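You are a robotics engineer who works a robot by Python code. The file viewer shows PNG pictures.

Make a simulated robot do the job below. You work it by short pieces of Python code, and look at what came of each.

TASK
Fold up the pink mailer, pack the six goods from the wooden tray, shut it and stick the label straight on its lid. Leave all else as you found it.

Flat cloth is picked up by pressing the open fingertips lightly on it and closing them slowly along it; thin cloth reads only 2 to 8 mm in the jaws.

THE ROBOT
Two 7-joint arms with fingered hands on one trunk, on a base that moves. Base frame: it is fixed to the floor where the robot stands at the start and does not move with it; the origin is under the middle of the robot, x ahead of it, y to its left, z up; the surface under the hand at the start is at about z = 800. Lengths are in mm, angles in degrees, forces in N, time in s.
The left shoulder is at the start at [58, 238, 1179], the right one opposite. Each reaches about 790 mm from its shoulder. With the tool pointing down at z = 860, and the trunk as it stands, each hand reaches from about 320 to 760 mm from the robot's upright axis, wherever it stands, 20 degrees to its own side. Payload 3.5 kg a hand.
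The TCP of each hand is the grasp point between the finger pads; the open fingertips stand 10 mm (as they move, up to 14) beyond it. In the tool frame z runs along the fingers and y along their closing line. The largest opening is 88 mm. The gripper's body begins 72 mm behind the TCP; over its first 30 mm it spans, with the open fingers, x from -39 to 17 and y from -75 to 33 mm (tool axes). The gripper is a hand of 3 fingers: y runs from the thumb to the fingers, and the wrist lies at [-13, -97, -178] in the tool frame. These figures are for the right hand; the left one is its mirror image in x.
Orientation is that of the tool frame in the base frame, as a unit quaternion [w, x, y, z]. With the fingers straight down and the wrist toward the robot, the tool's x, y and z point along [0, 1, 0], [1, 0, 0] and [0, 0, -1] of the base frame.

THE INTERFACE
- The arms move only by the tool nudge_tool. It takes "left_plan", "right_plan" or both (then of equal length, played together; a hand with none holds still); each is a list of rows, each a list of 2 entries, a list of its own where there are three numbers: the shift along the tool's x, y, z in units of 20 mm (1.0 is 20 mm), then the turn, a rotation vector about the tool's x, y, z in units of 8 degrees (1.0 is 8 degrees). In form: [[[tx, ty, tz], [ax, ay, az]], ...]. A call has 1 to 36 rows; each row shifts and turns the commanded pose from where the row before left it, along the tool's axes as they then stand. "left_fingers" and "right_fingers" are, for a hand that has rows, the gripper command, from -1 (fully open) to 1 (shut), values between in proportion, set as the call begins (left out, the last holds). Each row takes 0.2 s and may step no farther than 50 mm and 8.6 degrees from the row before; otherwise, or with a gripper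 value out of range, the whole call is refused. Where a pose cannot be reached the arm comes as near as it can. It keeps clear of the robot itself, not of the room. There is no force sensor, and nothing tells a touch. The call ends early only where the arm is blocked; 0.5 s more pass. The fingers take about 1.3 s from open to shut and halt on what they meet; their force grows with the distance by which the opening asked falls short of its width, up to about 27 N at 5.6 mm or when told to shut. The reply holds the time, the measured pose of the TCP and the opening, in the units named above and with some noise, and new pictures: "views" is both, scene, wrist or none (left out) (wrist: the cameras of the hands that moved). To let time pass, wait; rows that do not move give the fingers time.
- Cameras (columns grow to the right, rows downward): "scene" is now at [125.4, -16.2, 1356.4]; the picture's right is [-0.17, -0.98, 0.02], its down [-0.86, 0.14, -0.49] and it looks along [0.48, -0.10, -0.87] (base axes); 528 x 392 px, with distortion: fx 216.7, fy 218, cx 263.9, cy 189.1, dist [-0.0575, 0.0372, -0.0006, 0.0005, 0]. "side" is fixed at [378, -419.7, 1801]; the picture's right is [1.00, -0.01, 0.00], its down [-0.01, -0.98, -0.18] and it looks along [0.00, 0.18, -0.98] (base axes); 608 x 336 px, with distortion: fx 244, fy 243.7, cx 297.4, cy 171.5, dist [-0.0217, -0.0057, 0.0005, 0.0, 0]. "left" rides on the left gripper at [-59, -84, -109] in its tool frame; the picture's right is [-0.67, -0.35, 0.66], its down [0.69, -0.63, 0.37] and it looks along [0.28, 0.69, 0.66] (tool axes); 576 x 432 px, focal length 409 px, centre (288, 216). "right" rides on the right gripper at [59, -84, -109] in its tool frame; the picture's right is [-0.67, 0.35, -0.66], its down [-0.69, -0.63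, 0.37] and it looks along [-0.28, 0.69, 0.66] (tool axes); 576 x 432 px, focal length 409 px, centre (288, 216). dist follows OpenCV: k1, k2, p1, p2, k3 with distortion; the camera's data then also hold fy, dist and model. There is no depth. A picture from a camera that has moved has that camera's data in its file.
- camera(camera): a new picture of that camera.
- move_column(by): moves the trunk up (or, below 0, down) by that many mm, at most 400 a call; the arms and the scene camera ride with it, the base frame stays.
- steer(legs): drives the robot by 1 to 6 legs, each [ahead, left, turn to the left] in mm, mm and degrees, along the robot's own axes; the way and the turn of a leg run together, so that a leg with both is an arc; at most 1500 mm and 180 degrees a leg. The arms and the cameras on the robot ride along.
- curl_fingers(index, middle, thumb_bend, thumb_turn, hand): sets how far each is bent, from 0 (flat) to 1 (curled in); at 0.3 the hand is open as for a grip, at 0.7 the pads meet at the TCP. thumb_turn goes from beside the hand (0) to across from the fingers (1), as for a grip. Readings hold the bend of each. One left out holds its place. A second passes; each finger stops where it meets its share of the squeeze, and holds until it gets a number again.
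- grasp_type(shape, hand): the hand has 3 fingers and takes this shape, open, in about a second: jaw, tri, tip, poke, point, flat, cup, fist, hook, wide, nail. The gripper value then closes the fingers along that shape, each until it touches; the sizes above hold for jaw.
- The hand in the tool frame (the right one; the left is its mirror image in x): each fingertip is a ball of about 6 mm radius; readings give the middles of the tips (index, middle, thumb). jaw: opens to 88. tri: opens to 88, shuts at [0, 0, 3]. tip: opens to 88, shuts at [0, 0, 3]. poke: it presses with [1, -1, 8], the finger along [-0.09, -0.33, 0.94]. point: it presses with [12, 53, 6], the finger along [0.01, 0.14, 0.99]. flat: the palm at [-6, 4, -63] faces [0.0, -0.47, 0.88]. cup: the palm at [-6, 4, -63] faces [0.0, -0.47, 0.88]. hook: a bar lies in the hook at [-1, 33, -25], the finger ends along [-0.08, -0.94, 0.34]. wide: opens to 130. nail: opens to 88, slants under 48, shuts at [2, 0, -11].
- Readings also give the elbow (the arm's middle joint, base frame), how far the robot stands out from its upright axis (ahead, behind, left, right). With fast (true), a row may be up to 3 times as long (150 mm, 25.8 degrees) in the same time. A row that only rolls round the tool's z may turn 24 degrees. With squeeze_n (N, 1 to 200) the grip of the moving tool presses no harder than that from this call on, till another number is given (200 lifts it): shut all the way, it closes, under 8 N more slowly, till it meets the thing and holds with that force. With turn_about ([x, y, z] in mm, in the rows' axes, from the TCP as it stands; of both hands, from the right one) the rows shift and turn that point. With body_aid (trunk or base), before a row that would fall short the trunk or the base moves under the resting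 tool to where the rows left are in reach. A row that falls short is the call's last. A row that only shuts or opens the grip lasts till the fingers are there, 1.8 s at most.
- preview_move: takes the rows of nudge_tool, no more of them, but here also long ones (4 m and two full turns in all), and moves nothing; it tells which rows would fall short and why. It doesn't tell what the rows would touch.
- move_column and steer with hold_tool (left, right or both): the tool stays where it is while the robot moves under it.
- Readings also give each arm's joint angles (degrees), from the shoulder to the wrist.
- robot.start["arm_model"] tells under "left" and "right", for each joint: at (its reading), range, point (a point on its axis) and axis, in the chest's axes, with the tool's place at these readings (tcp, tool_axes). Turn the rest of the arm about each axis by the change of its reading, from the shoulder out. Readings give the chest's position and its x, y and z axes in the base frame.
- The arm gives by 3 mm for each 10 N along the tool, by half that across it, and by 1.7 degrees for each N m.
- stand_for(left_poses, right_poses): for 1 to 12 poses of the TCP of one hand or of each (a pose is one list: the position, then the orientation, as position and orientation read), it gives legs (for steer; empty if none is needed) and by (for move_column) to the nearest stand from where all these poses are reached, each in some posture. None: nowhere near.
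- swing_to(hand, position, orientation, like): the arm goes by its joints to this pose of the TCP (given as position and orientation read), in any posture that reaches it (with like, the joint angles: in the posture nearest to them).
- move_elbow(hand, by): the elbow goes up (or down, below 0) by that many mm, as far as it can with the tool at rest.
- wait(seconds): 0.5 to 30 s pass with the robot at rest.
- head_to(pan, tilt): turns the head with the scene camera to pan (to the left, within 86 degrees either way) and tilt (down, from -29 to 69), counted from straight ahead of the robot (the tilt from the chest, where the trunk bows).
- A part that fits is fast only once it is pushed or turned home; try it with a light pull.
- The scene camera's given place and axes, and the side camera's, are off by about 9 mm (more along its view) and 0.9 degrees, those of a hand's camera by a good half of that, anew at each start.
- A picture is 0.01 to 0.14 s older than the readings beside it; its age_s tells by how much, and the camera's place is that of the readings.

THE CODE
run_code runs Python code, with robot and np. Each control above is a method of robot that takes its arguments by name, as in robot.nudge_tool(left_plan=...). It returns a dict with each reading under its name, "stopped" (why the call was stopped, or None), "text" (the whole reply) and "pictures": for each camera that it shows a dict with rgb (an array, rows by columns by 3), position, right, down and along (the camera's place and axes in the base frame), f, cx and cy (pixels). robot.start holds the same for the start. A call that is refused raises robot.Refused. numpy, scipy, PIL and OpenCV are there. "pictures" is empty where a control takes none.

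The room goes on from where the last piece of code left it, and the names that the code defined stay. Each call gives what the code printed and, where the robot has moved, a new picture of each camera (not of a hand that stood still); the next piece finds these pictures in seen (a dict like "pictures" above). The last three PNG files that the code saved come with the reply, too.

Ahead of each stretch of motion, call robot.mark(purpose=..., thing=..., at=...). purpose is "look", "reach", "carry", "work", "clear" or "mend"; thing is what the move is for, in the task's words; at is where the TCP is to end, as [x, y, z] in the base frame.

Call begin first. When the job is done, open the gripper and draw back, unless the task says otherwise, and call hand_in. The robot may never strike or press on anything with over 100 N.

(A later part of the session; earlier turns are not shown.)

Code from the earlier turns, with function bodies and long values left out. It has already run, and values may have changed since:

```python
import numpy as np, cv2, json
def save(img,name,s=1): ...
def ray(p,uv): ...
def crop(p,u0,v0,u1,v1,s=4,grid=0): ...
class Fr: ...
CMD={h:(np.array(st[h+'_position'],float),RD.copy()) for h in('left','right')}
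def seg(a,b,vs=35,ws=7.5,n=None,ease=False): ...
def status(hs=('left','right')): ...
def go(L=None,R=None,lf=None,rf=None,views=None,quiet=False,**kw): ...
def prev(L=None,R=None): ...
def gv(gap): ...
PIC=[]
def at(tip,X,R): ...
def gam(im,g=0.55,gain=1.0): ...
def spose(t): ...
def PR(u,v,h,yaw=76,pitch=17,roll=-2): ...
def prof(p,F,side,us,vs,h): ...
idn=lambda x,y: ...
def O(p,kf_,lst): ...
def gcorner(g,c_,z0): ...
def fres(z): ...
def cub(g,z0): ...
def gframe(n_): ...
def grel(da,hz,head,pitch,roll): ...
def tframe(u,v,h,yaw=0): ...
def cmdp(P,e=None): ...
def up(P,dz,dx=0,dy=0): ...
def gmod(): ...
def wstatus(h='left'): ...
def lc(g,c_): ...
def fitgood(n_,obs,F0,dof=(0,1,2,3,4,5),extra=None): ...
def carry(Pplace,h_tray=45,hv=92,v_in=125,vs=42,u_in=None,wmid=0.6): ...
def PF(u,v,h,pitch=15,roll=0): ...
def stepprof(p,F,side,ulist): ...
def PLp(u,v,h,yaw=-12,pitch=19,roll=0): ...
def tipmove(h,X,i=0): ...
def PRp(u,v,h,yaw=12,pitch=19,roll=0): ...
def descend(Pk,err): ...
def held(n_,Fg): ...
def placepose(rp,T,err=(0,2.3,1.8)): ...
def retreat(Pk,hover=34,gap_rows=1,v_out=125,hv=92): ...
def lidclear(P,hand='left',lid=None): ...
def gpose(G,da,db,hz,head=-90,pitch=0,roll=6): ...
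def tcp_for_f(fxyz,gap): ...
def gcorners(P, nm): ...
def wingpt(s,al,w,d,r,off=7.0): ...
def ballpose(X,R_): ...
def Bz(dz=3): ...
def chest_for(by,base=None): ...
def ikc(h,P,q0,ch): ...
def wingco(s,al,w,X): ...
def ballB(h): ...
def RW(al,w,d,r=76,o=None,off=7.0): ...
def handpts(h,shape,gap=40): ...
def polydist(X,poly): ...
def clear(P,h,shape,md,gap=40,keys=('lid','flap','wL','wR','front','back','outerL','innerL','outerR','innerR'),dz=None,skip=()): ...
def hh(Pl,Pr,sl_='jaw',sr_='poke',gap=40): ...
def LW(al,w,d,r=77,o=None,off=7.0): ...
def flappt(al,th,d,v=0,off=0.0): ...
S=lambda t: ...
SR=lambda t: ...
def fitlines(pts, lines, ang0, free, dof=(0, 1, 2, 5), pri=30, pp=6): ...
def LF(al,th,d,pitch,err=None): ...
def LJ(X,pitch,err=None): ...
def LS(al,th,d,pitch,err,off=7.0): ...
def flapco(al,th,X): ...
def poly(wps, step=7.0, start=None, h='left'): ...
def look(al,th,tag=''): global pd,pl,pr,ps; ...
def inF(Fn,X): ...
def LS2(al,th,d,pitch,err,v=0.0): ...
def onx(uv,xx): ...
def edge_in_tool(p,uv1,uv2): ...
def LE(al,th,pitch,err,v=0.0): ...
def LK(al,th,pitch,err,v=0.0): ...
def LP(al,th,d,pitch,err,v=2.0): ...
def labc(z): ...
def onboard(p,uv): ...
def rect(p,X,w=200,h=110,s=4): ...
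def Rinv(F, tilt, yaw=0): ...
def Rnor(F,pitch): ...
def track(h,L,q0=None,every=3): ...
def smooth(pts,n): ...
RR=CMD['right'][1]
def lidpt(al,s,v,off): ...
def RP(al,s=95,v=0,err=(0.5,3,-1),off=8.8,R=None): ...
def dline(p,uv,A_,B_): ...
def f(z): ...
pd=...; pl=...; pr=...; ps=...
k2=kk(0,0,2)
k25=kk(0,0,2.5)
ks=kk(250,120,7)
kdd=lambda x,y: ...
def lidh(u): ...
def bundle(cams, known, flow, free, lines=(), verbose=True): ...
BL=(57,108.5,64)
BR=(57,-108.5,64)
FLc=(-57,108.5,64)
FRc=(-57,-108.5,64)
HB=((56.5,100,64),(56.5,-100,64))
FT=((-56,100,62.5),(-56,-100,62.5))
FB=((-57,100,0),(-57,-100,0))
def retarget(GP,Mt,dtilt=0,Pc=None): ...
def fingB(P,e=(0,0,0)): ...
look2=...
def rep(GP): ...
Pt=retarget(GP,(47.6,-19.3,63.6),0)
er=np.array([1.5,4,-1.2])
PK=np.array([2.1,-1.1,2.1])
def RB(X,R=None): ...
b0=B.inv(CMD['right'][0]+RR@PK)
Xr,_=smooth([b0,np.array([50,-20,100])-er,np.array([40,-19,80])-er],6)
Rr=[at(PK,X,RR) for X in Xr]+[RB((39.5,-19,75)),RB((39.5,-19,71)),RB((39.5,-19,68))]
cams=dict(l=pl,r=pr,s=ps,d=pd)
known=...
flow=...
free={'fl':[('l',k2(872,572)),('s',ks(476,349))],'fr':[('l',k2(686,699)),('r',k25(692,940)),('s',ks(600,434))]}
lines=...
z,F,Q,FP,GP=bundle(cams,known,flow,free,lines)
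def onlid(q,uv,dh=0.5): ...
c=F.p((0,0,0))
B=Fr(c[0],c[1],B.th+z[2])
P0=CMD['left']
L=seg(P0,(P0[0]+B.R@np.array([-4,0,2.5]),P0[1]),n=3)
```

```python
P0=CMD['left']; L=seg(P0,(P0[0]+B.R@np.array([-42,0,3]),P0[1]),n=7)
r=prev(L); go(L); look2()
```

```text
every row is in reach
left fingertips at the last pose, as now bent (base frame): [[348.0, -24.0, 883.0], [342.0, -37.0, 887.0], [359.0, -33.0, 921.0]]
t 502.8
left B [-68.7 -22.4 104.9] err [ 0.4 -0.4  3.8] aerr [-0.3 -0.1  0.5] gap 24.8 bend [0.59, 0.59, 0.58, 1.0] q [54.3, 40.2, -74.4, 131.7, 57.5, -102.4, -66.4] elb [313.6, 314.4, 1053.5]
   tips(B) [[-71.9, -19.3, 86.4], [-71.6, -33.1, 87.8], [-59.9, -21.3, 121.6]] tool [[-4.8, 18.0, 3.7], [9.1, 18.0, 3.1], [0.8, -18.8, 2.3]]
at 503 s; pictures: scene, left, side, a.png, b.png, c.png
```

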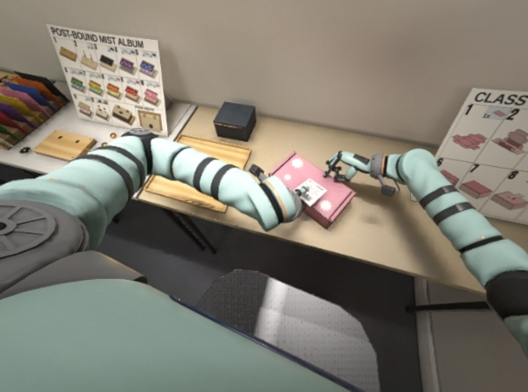

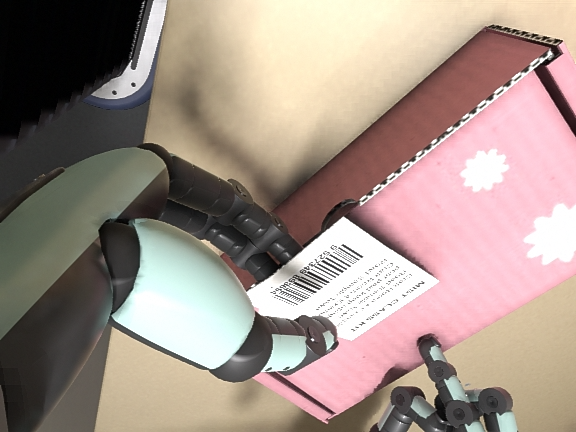

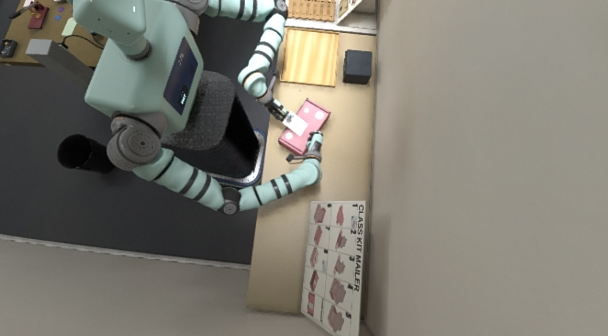

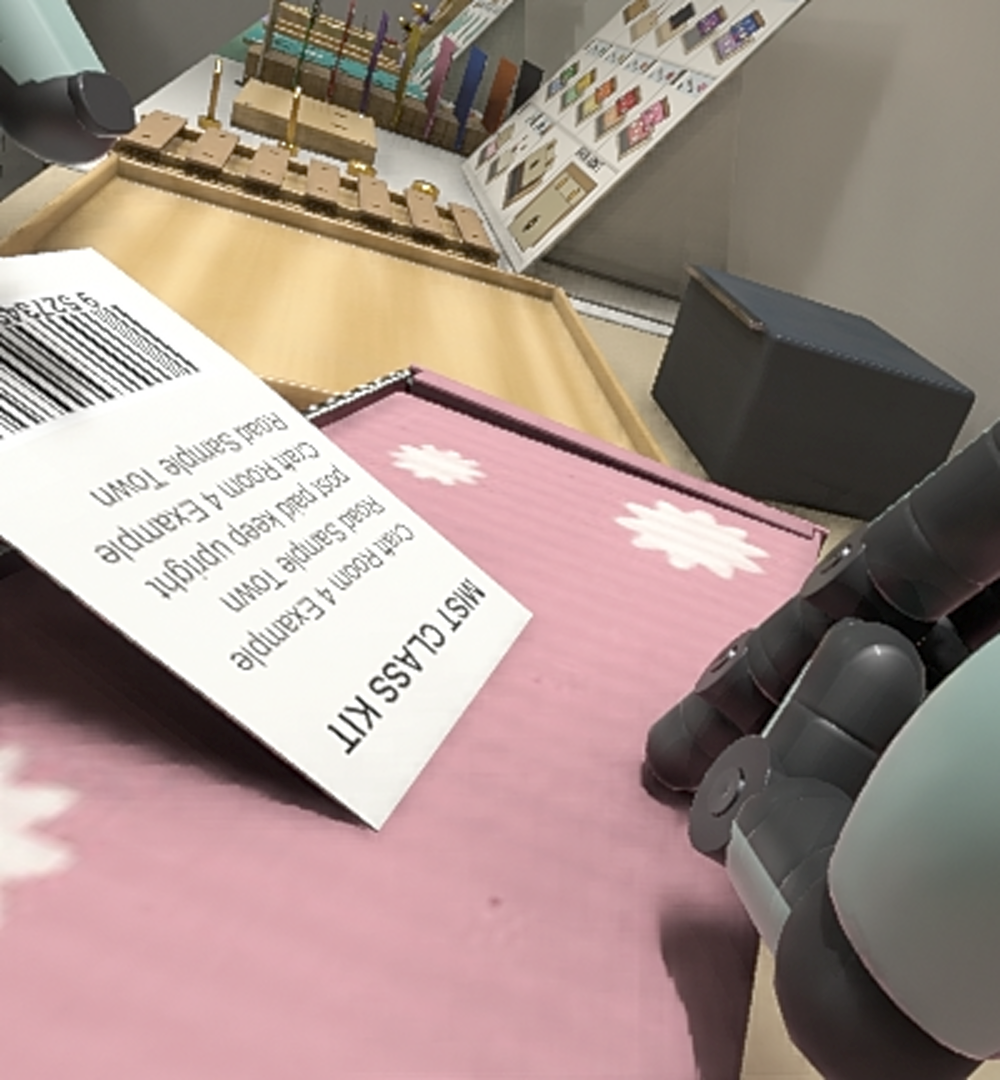

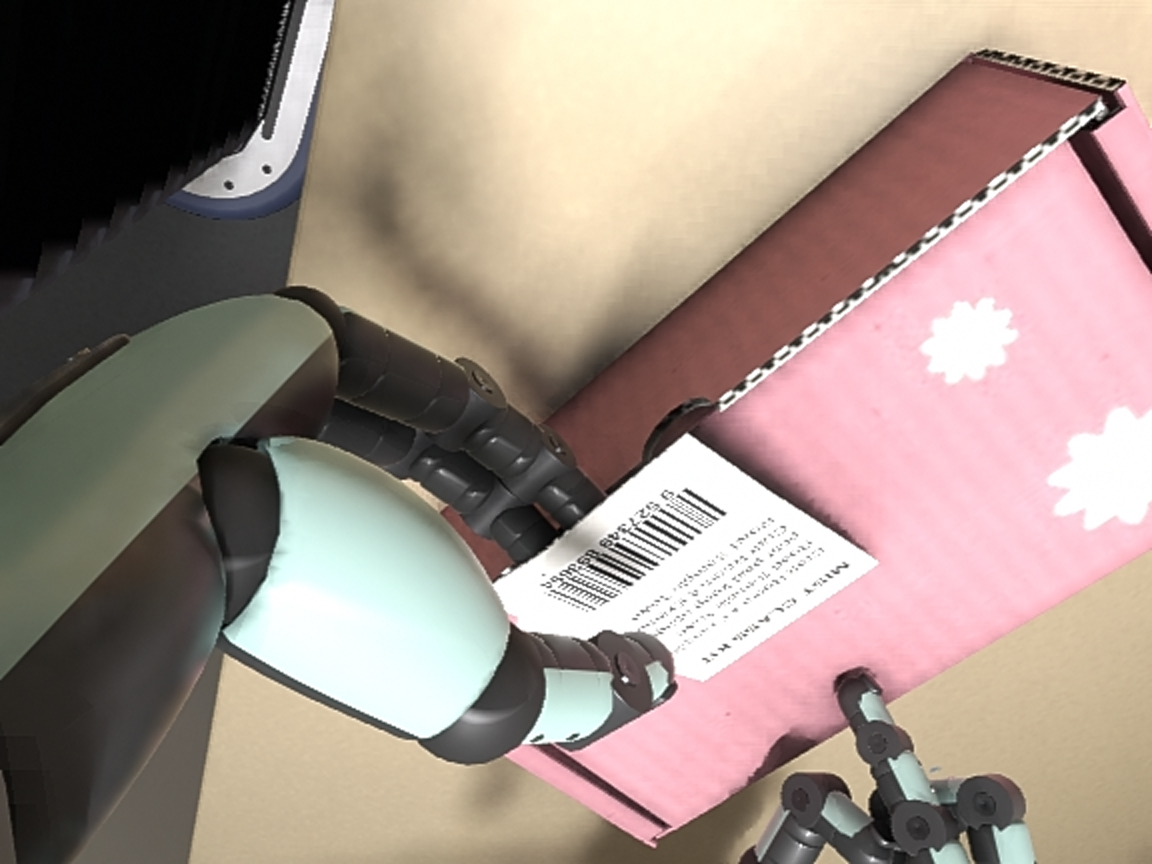

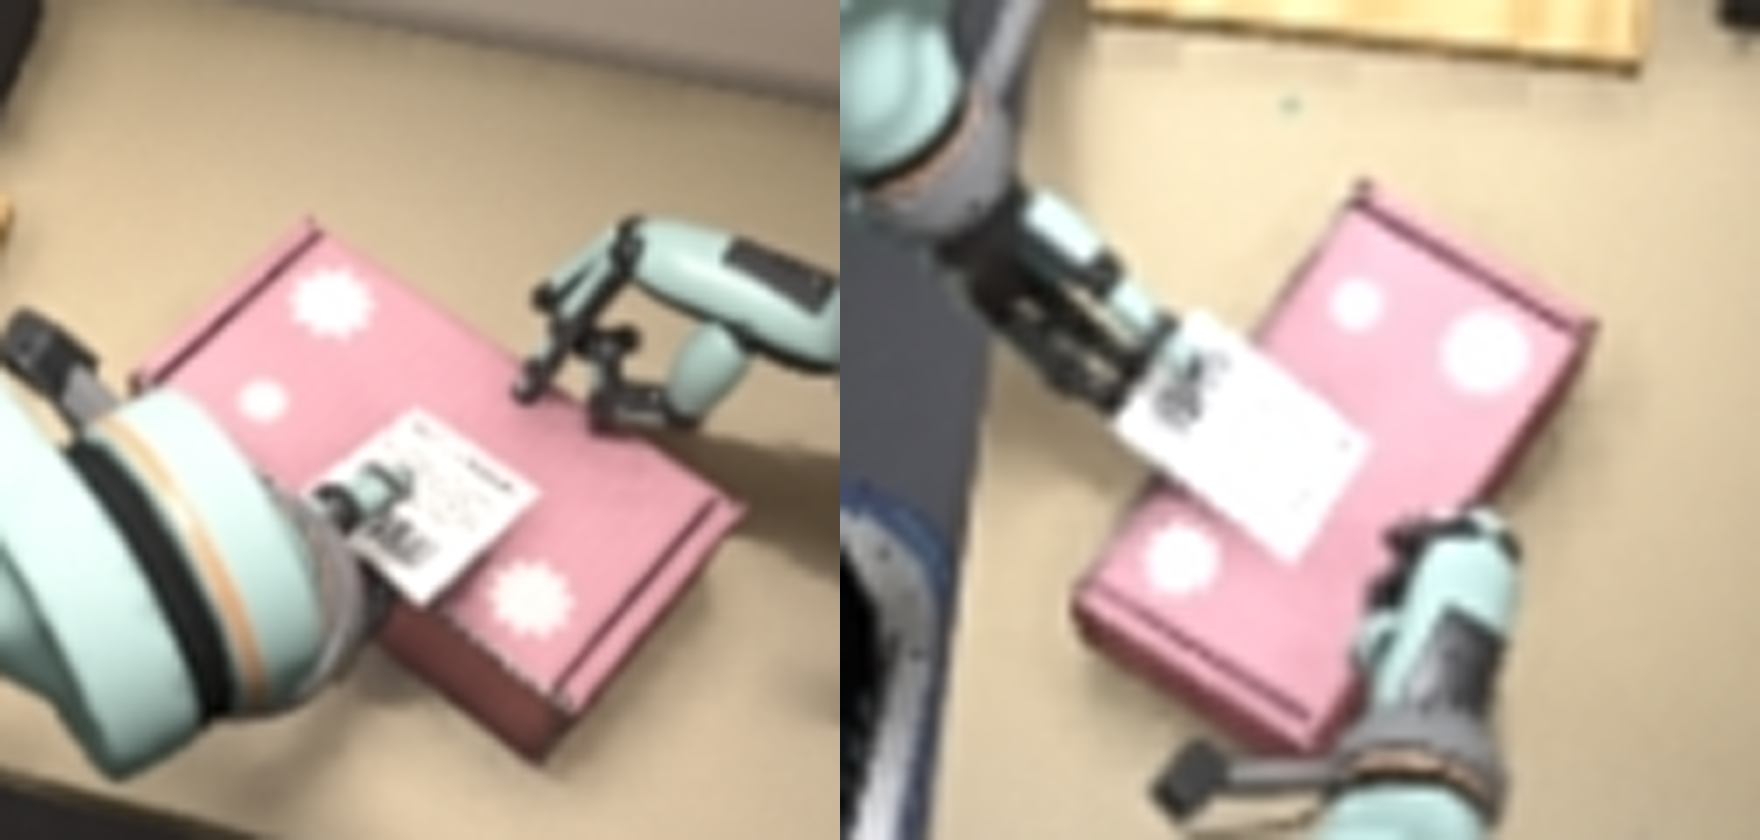

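```python
Ls=[p for p in PIC if p['hand']=='left'][-4:]; Rs_=[p for p in PIC if p['hand']=='right'][-4:]
save(np.vstack([np.hstack([gam(crop(p,220,190,450,370,4),0.7) for p in Ls[i:i+2]]) for i in(0,2)]),'a.png')
save(np.hstack([gam(crop(p,0,90,310,400,3),0.6) for p in Rs_[1:3]]),'b.png')
save(gam(crop(Ls[3],225,225,345,325,10),0.5),'c.png')
```

```text
at 503 s; pictures: a.png, b.png, c.png
```

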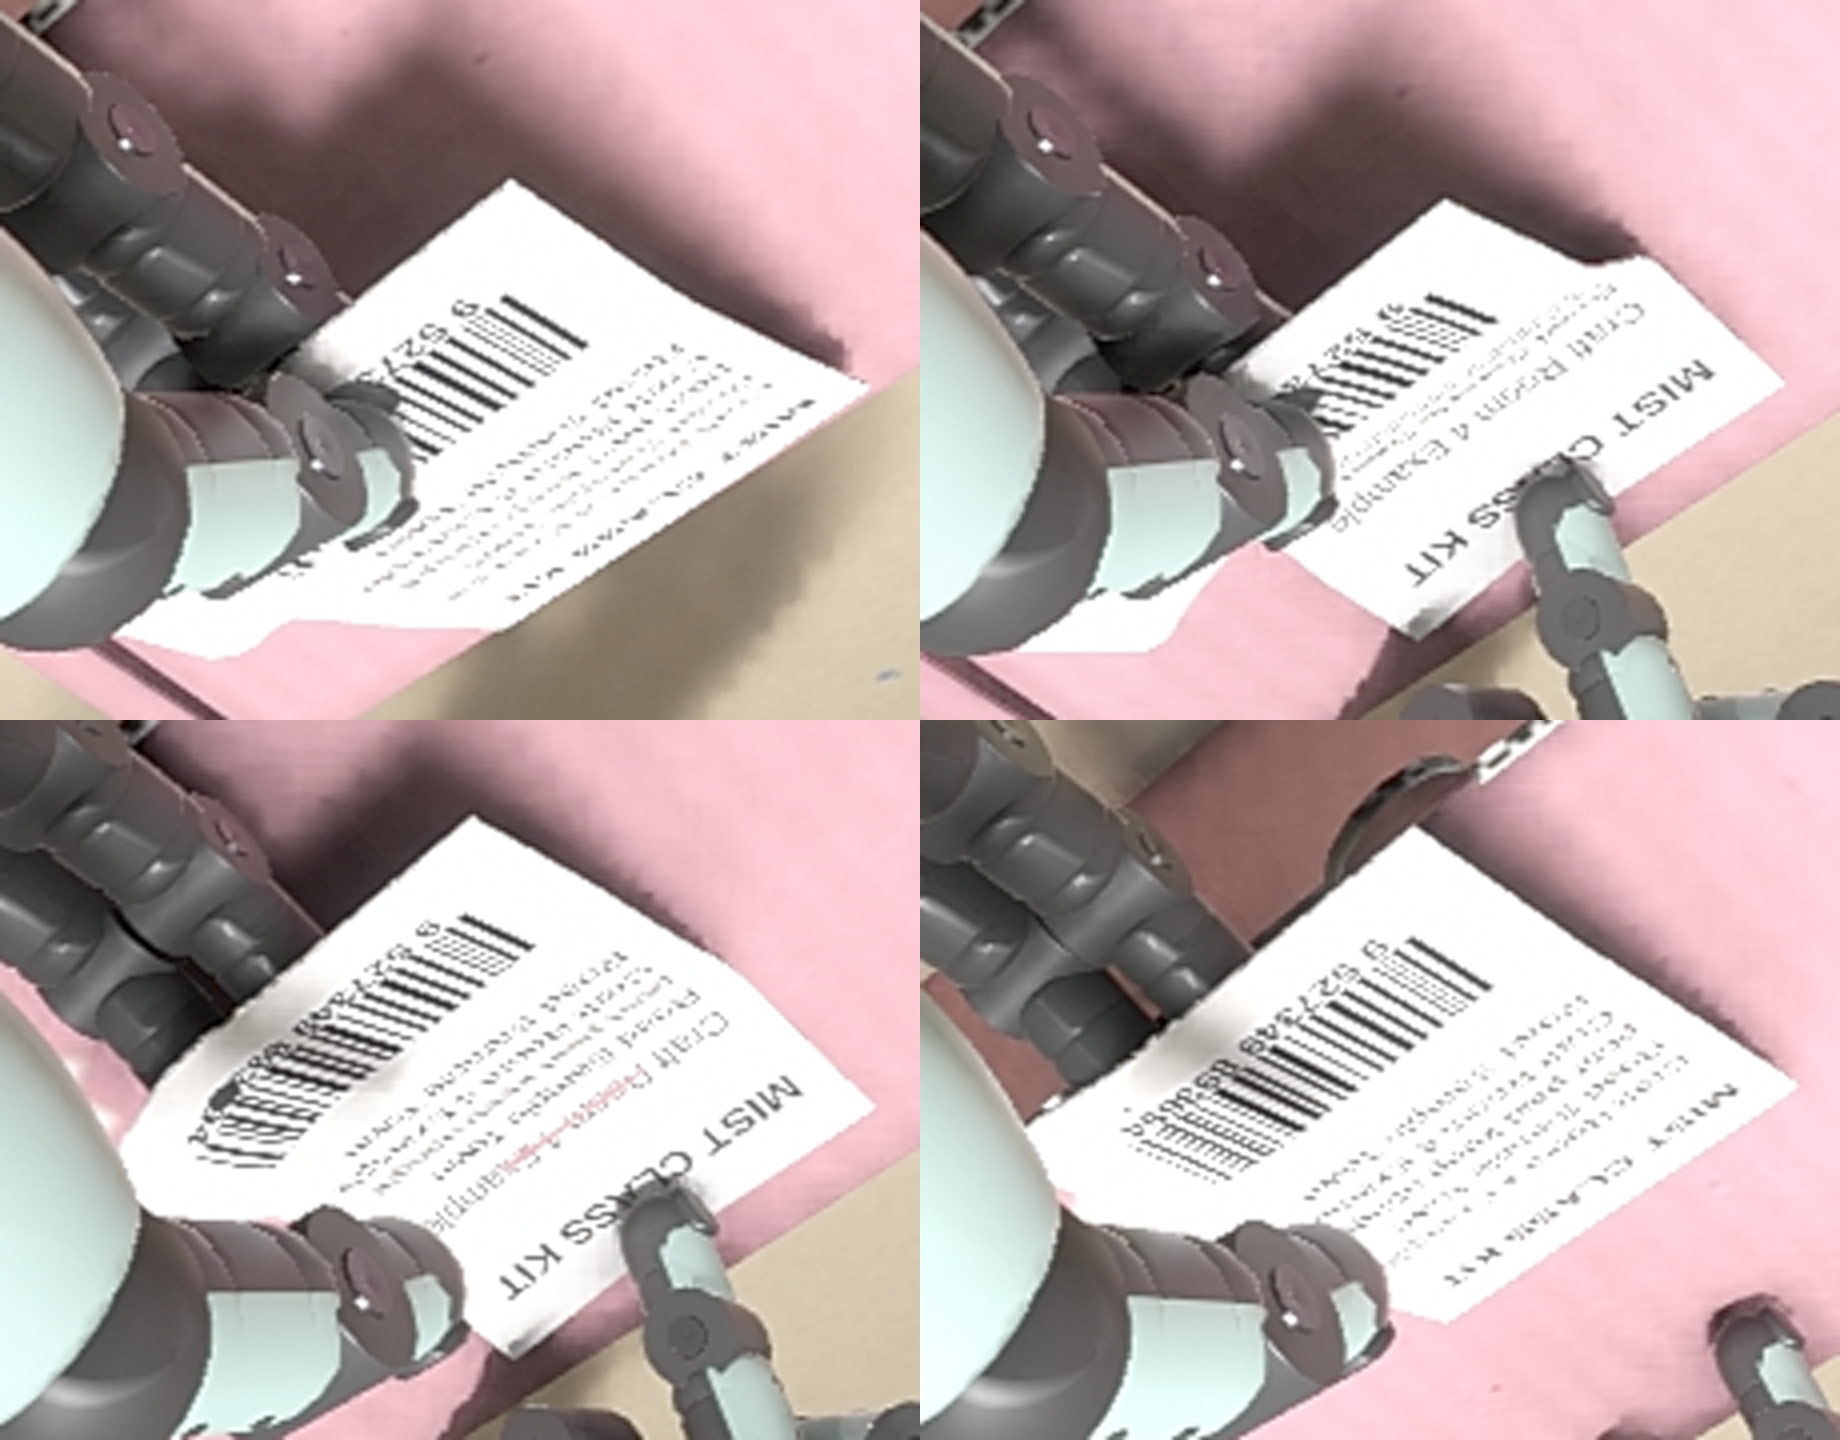

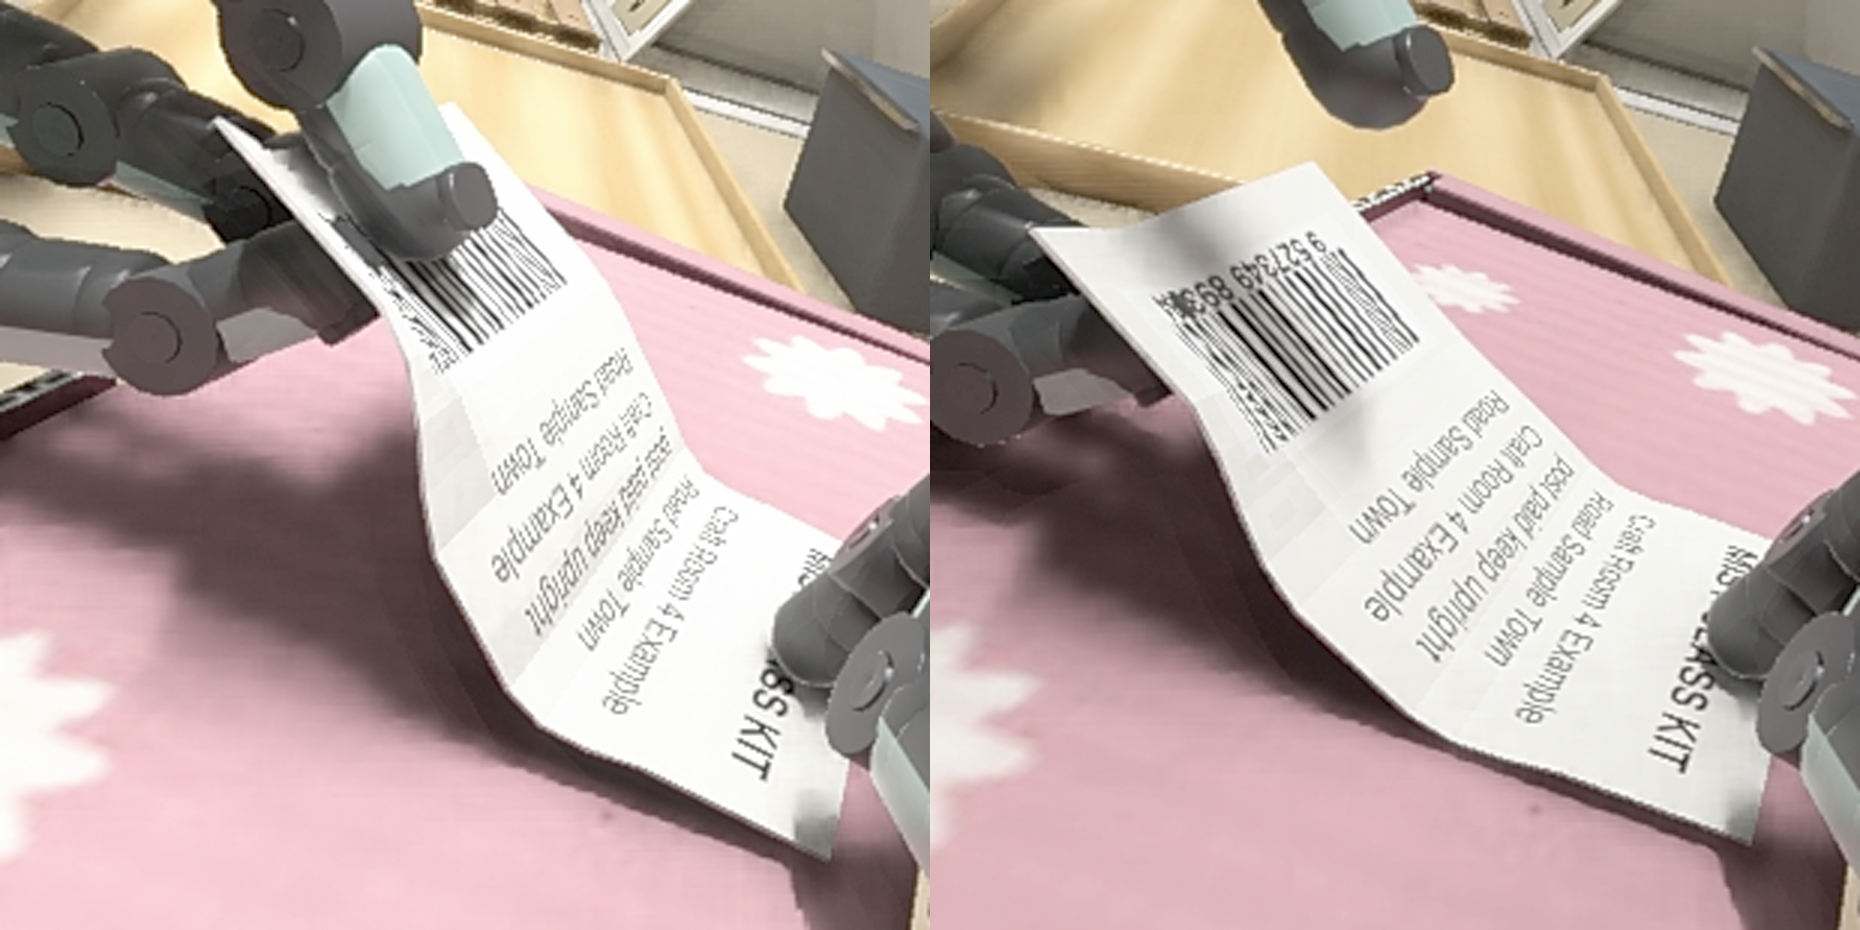

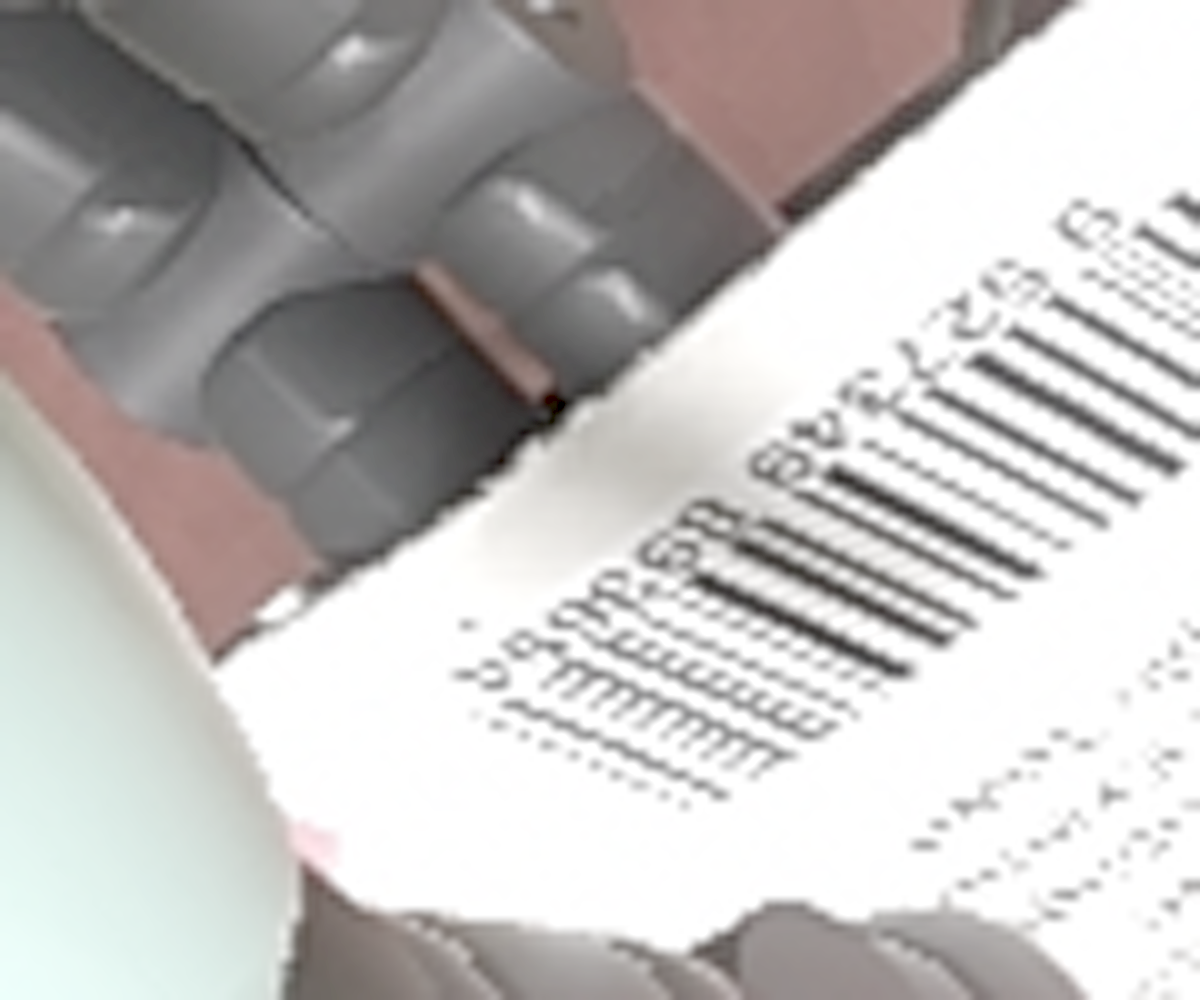

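```python
import inspect
look2()
status()
```

```text
left B [-68.7 -22.4 104.9] err [ 0.4 -0.4  3.8] aerr [-0.3 -0.1  0.5] gap 24.8 bend [0.59, 0.59, 0.58, 1.0] q [54.3, 40.2, -74.4, 131.7, 57.5, -102.4, -66.4] elb [313.6, 314.4, 1053.5]
   tips(B) [[-71.9, -19.3, 86.4], [-71.6, -33.1, 87.8], [-59.9, -21.3, 121.6]] tool [[-4.8, 18.0, 3.7], [9.1, 18.0, 3.1], [0.8, -18.8, 2.3]]
right B [ 41.  -20.6  70. ] err [ 0.3  2.1 -0.3] aerr [-0.2 -0.2  0.3] gap 0.1 bend [0.71, 0.93, 1.0, 1.0] q [47.4, 26.1, -42.9, 66.7, 130.2, -63.8, -31.8] elb [158.2, -363.3, 1009.9]
   tips(B) [[37.8, -18.9, 69.1], [65.8, -39.4, 96.6], [52.7, -36.1, 98.7]] tool [[2.2, 0.9, 2.9], [-6.9, -3.9, -40.1], [5.1, -1.2, -34.2]]
at 503 s; pictures: a.png, b.png, c.png
```

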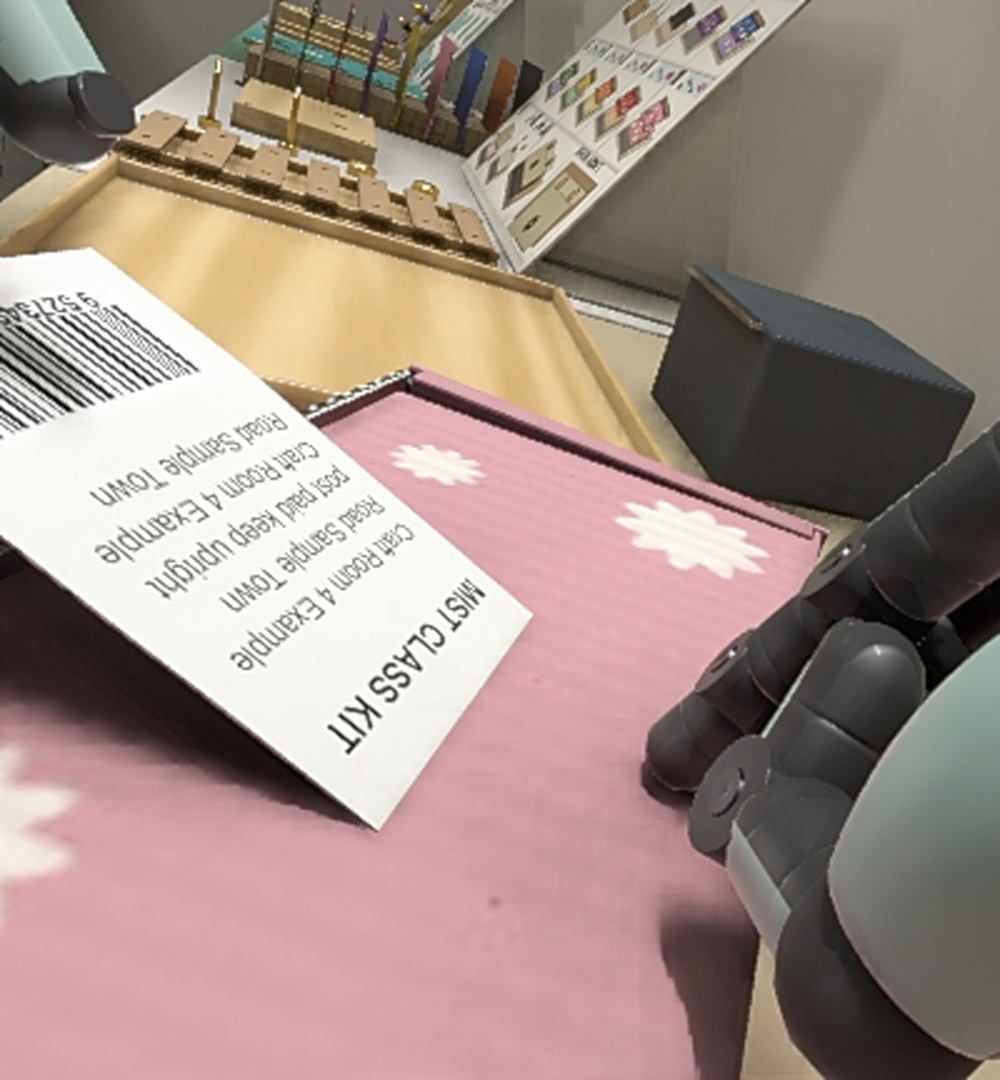

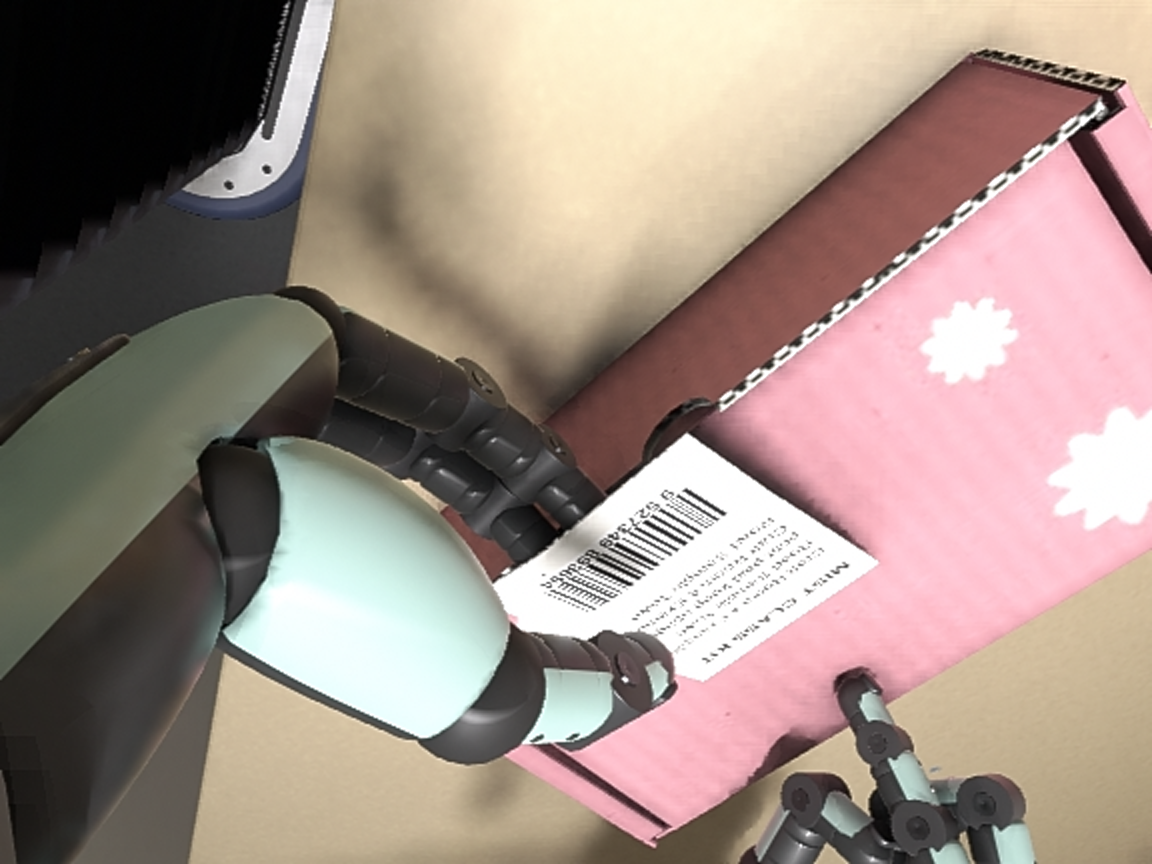

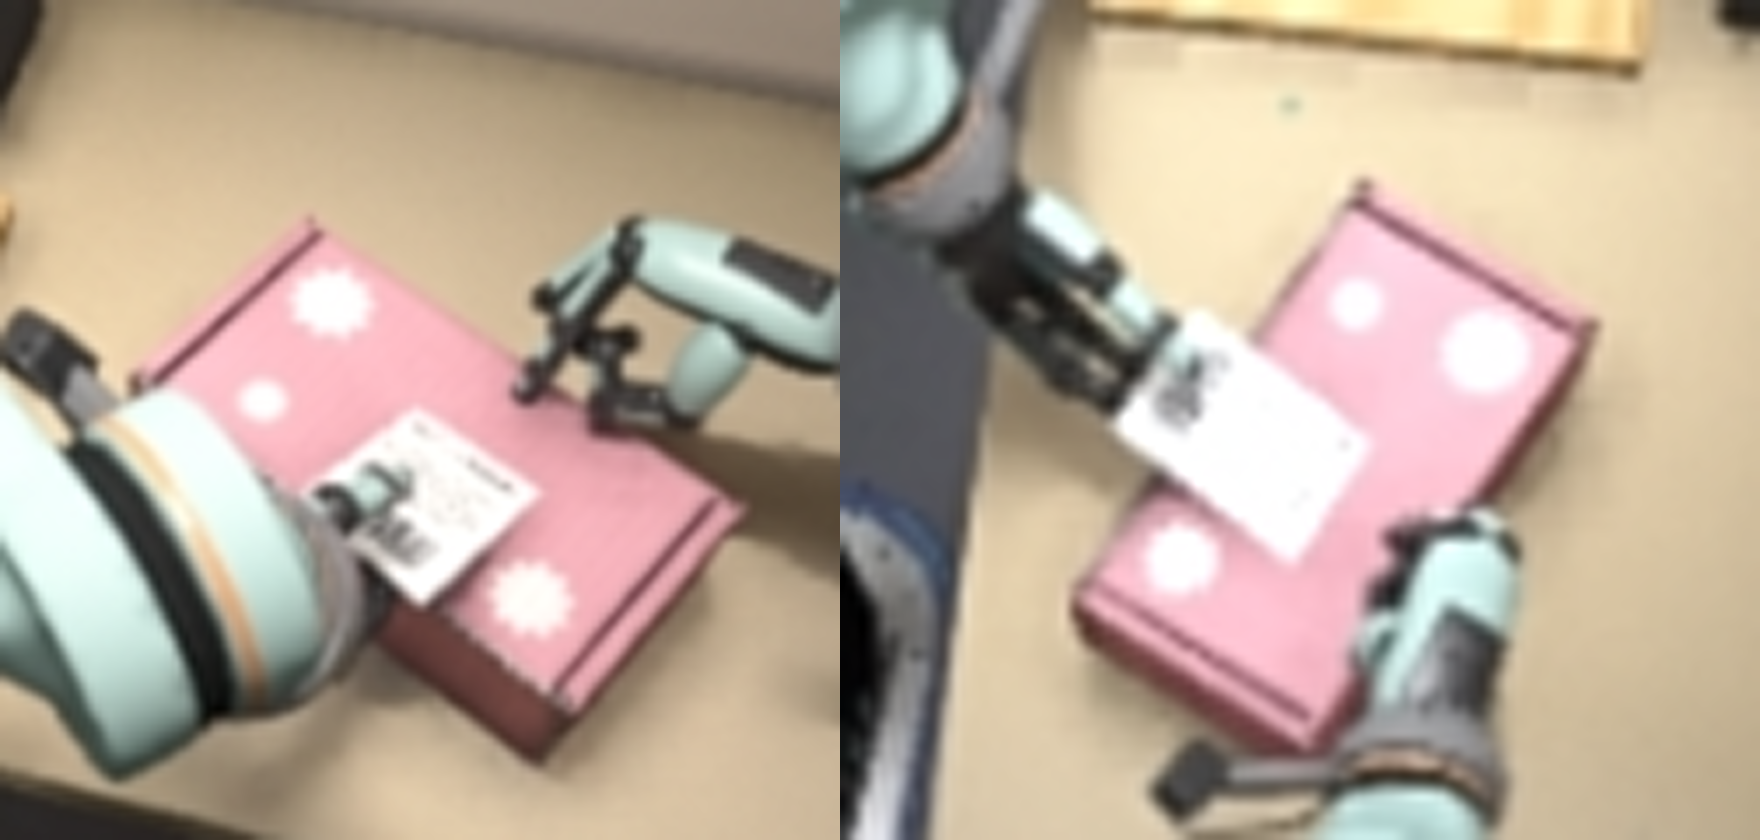

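```python
print(type(PIC), list(PIC.keys()) if isinstance(PIC,dict) else len(PIC))
im=crop(pl,225,205,375,345,s=7)
save(im,'a.png')
print(pr['rgb'].shape)
save(crop(pr,0,0,576,432,s=2),'b.png')
import os,glob
print(sorted(glob.glob('*.png'))[-60:])
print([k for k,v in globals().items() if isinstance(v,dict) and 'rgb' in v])
```

```text
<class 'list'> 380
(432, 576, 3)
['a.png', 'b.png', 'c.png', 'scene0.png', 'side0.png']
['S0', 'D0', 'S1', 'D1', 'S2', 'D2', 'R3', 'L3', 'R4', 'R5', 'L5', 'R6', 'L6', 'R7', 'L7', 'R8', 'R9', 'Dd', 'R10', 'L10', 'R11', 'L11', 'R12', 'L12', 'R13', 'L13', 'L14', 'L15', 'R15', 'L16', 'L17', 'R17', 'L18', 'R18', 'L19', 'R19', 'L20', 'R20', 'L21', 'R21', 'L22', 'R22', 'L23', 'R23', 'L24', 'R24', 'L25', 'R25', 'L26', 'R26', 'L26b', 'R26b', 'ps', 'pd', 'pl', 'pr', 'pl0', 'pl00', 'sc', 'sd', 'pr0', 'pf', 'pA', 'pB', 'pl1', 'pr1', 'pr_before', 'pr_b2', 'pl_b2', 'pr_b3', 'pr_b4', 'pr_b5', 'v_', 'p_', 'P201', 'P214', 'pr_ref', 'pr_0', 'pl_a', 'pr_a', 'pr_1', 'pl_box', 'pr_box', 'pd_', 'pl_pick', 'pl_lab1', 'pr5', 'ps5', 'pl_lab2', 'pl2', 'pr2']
at 503 s; pictures: a.png, b.png
```

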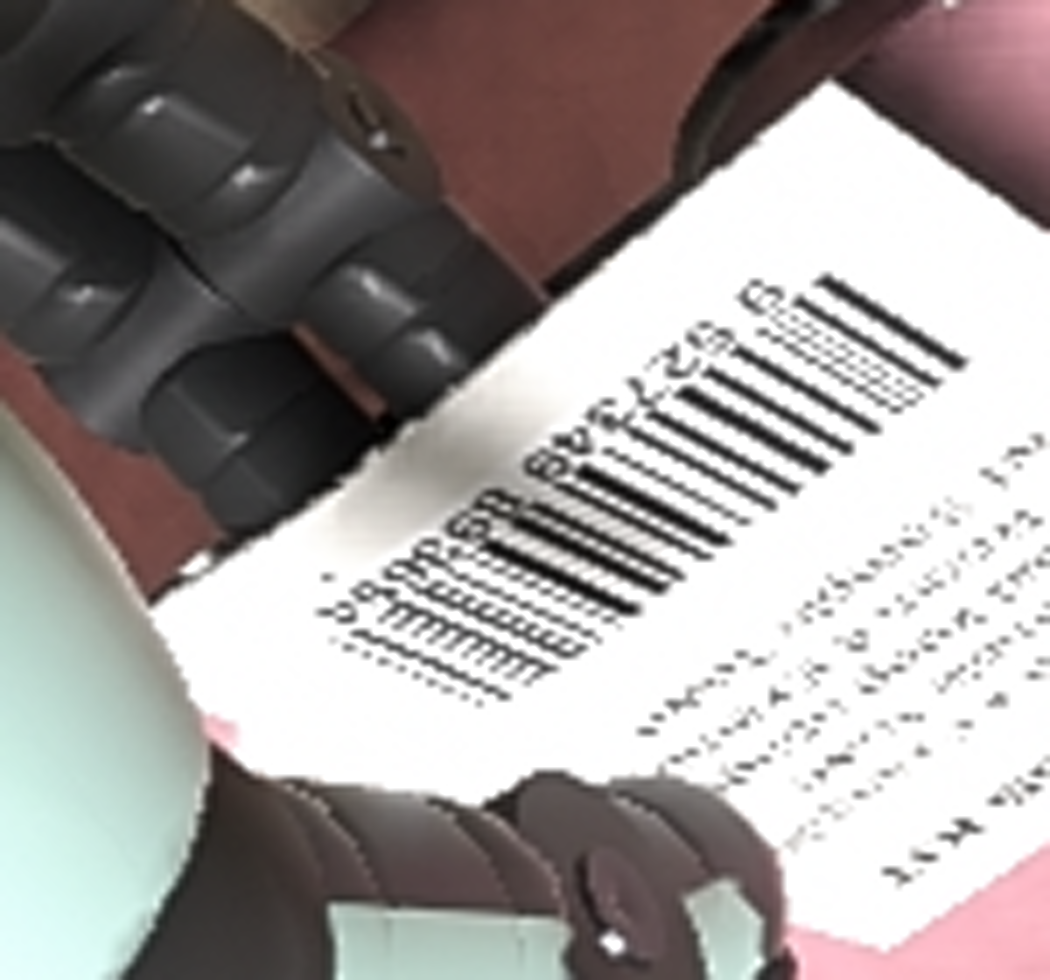

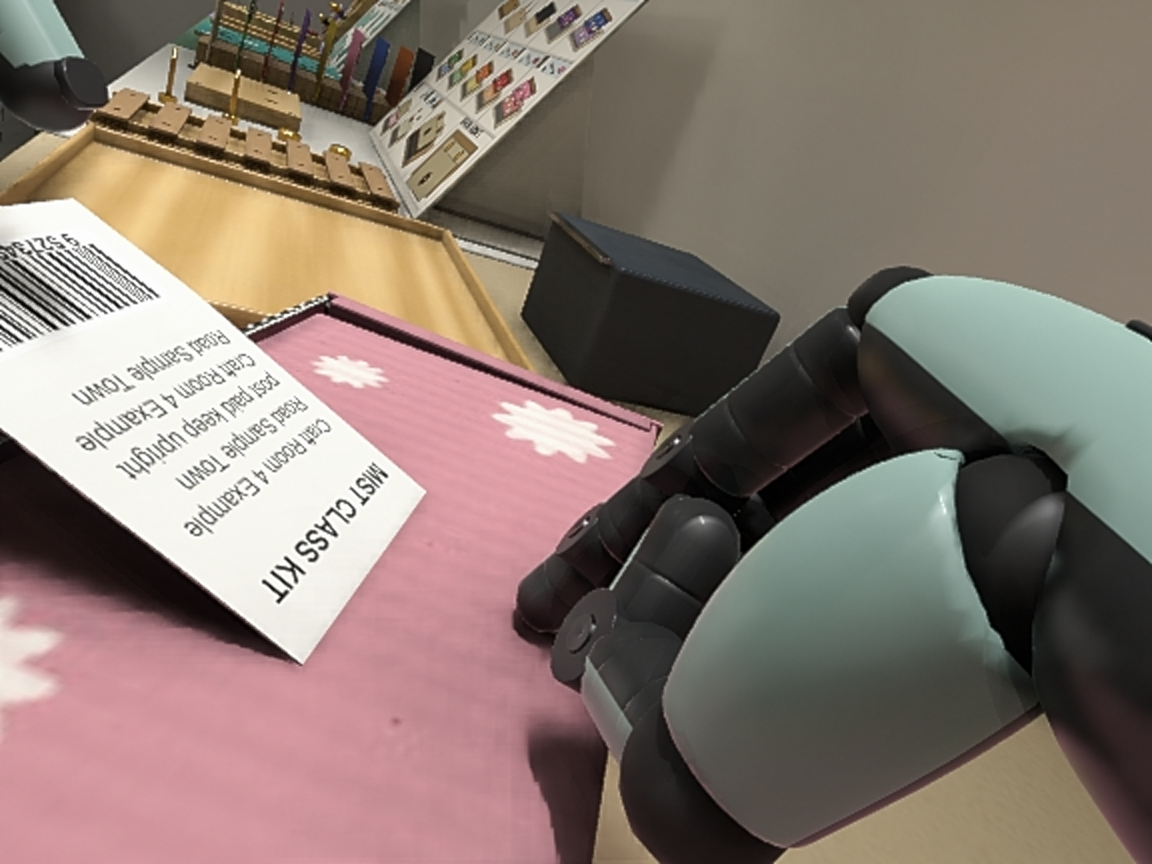

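```python
for i in range(len(PIC)-16,len(PIC)):
    p=PIC[i]
    print(i,p['name'], np.round(inF(B,np.array(p['position'])),1))
rs=[p for p in PIC[-16:] if p['name']=='right']
ls=[p for p in PIC[-16:] if p['name']=='left']
import cv2
def up(a,s): return cv2.resize(np.clip(a,0,255).astype(np.uint8),None,fx=s,fy=s,interpolation=cv2.INTER_CUBIC)
ims=[up(p['rgb'][60:400,0:400],2) for p in rs[-6:-2]]
save(np.vstack([np.hstack(ims[:2]),np.hstack(ims[2:])]),'a.png')
ims=[up(p['rgb'][150:432,200:530],2.4) for p in ls[-6:-2]]
save(np.vstack([np.hstack(ims[:2]),np.hstack(ims[2:])]),'b.png')
```

```text
364 right [  67.2 -154.3  192.9]
365 left [-146.5  329.8  163.3]
366 right [  67.2 -154.6  192.9]
367 left [-126.5  341.5  205. ]
368 right [  68.3 -154.7  192. ]
369 left [-124.8   44.8  243.8]
370 right [  68.4 -154.8  192. ]
371 left [-101.    44.4  215. ]
372 right [  35.  -146.9  151. ]
373 left [-100.3   41.5  208.4]
374 right [  35.6 -146.8  149.3]
375 left [-105.4   41.5  210.5]
376 right [  36.2 -146.4  149.5]
377 left [-145.4   41.2  216.8]
378 right [  36.2 -146.4  149.5]
379 left [-145.4   41.2  216.8]
at 503 s; pictures: a.png, b.png
```

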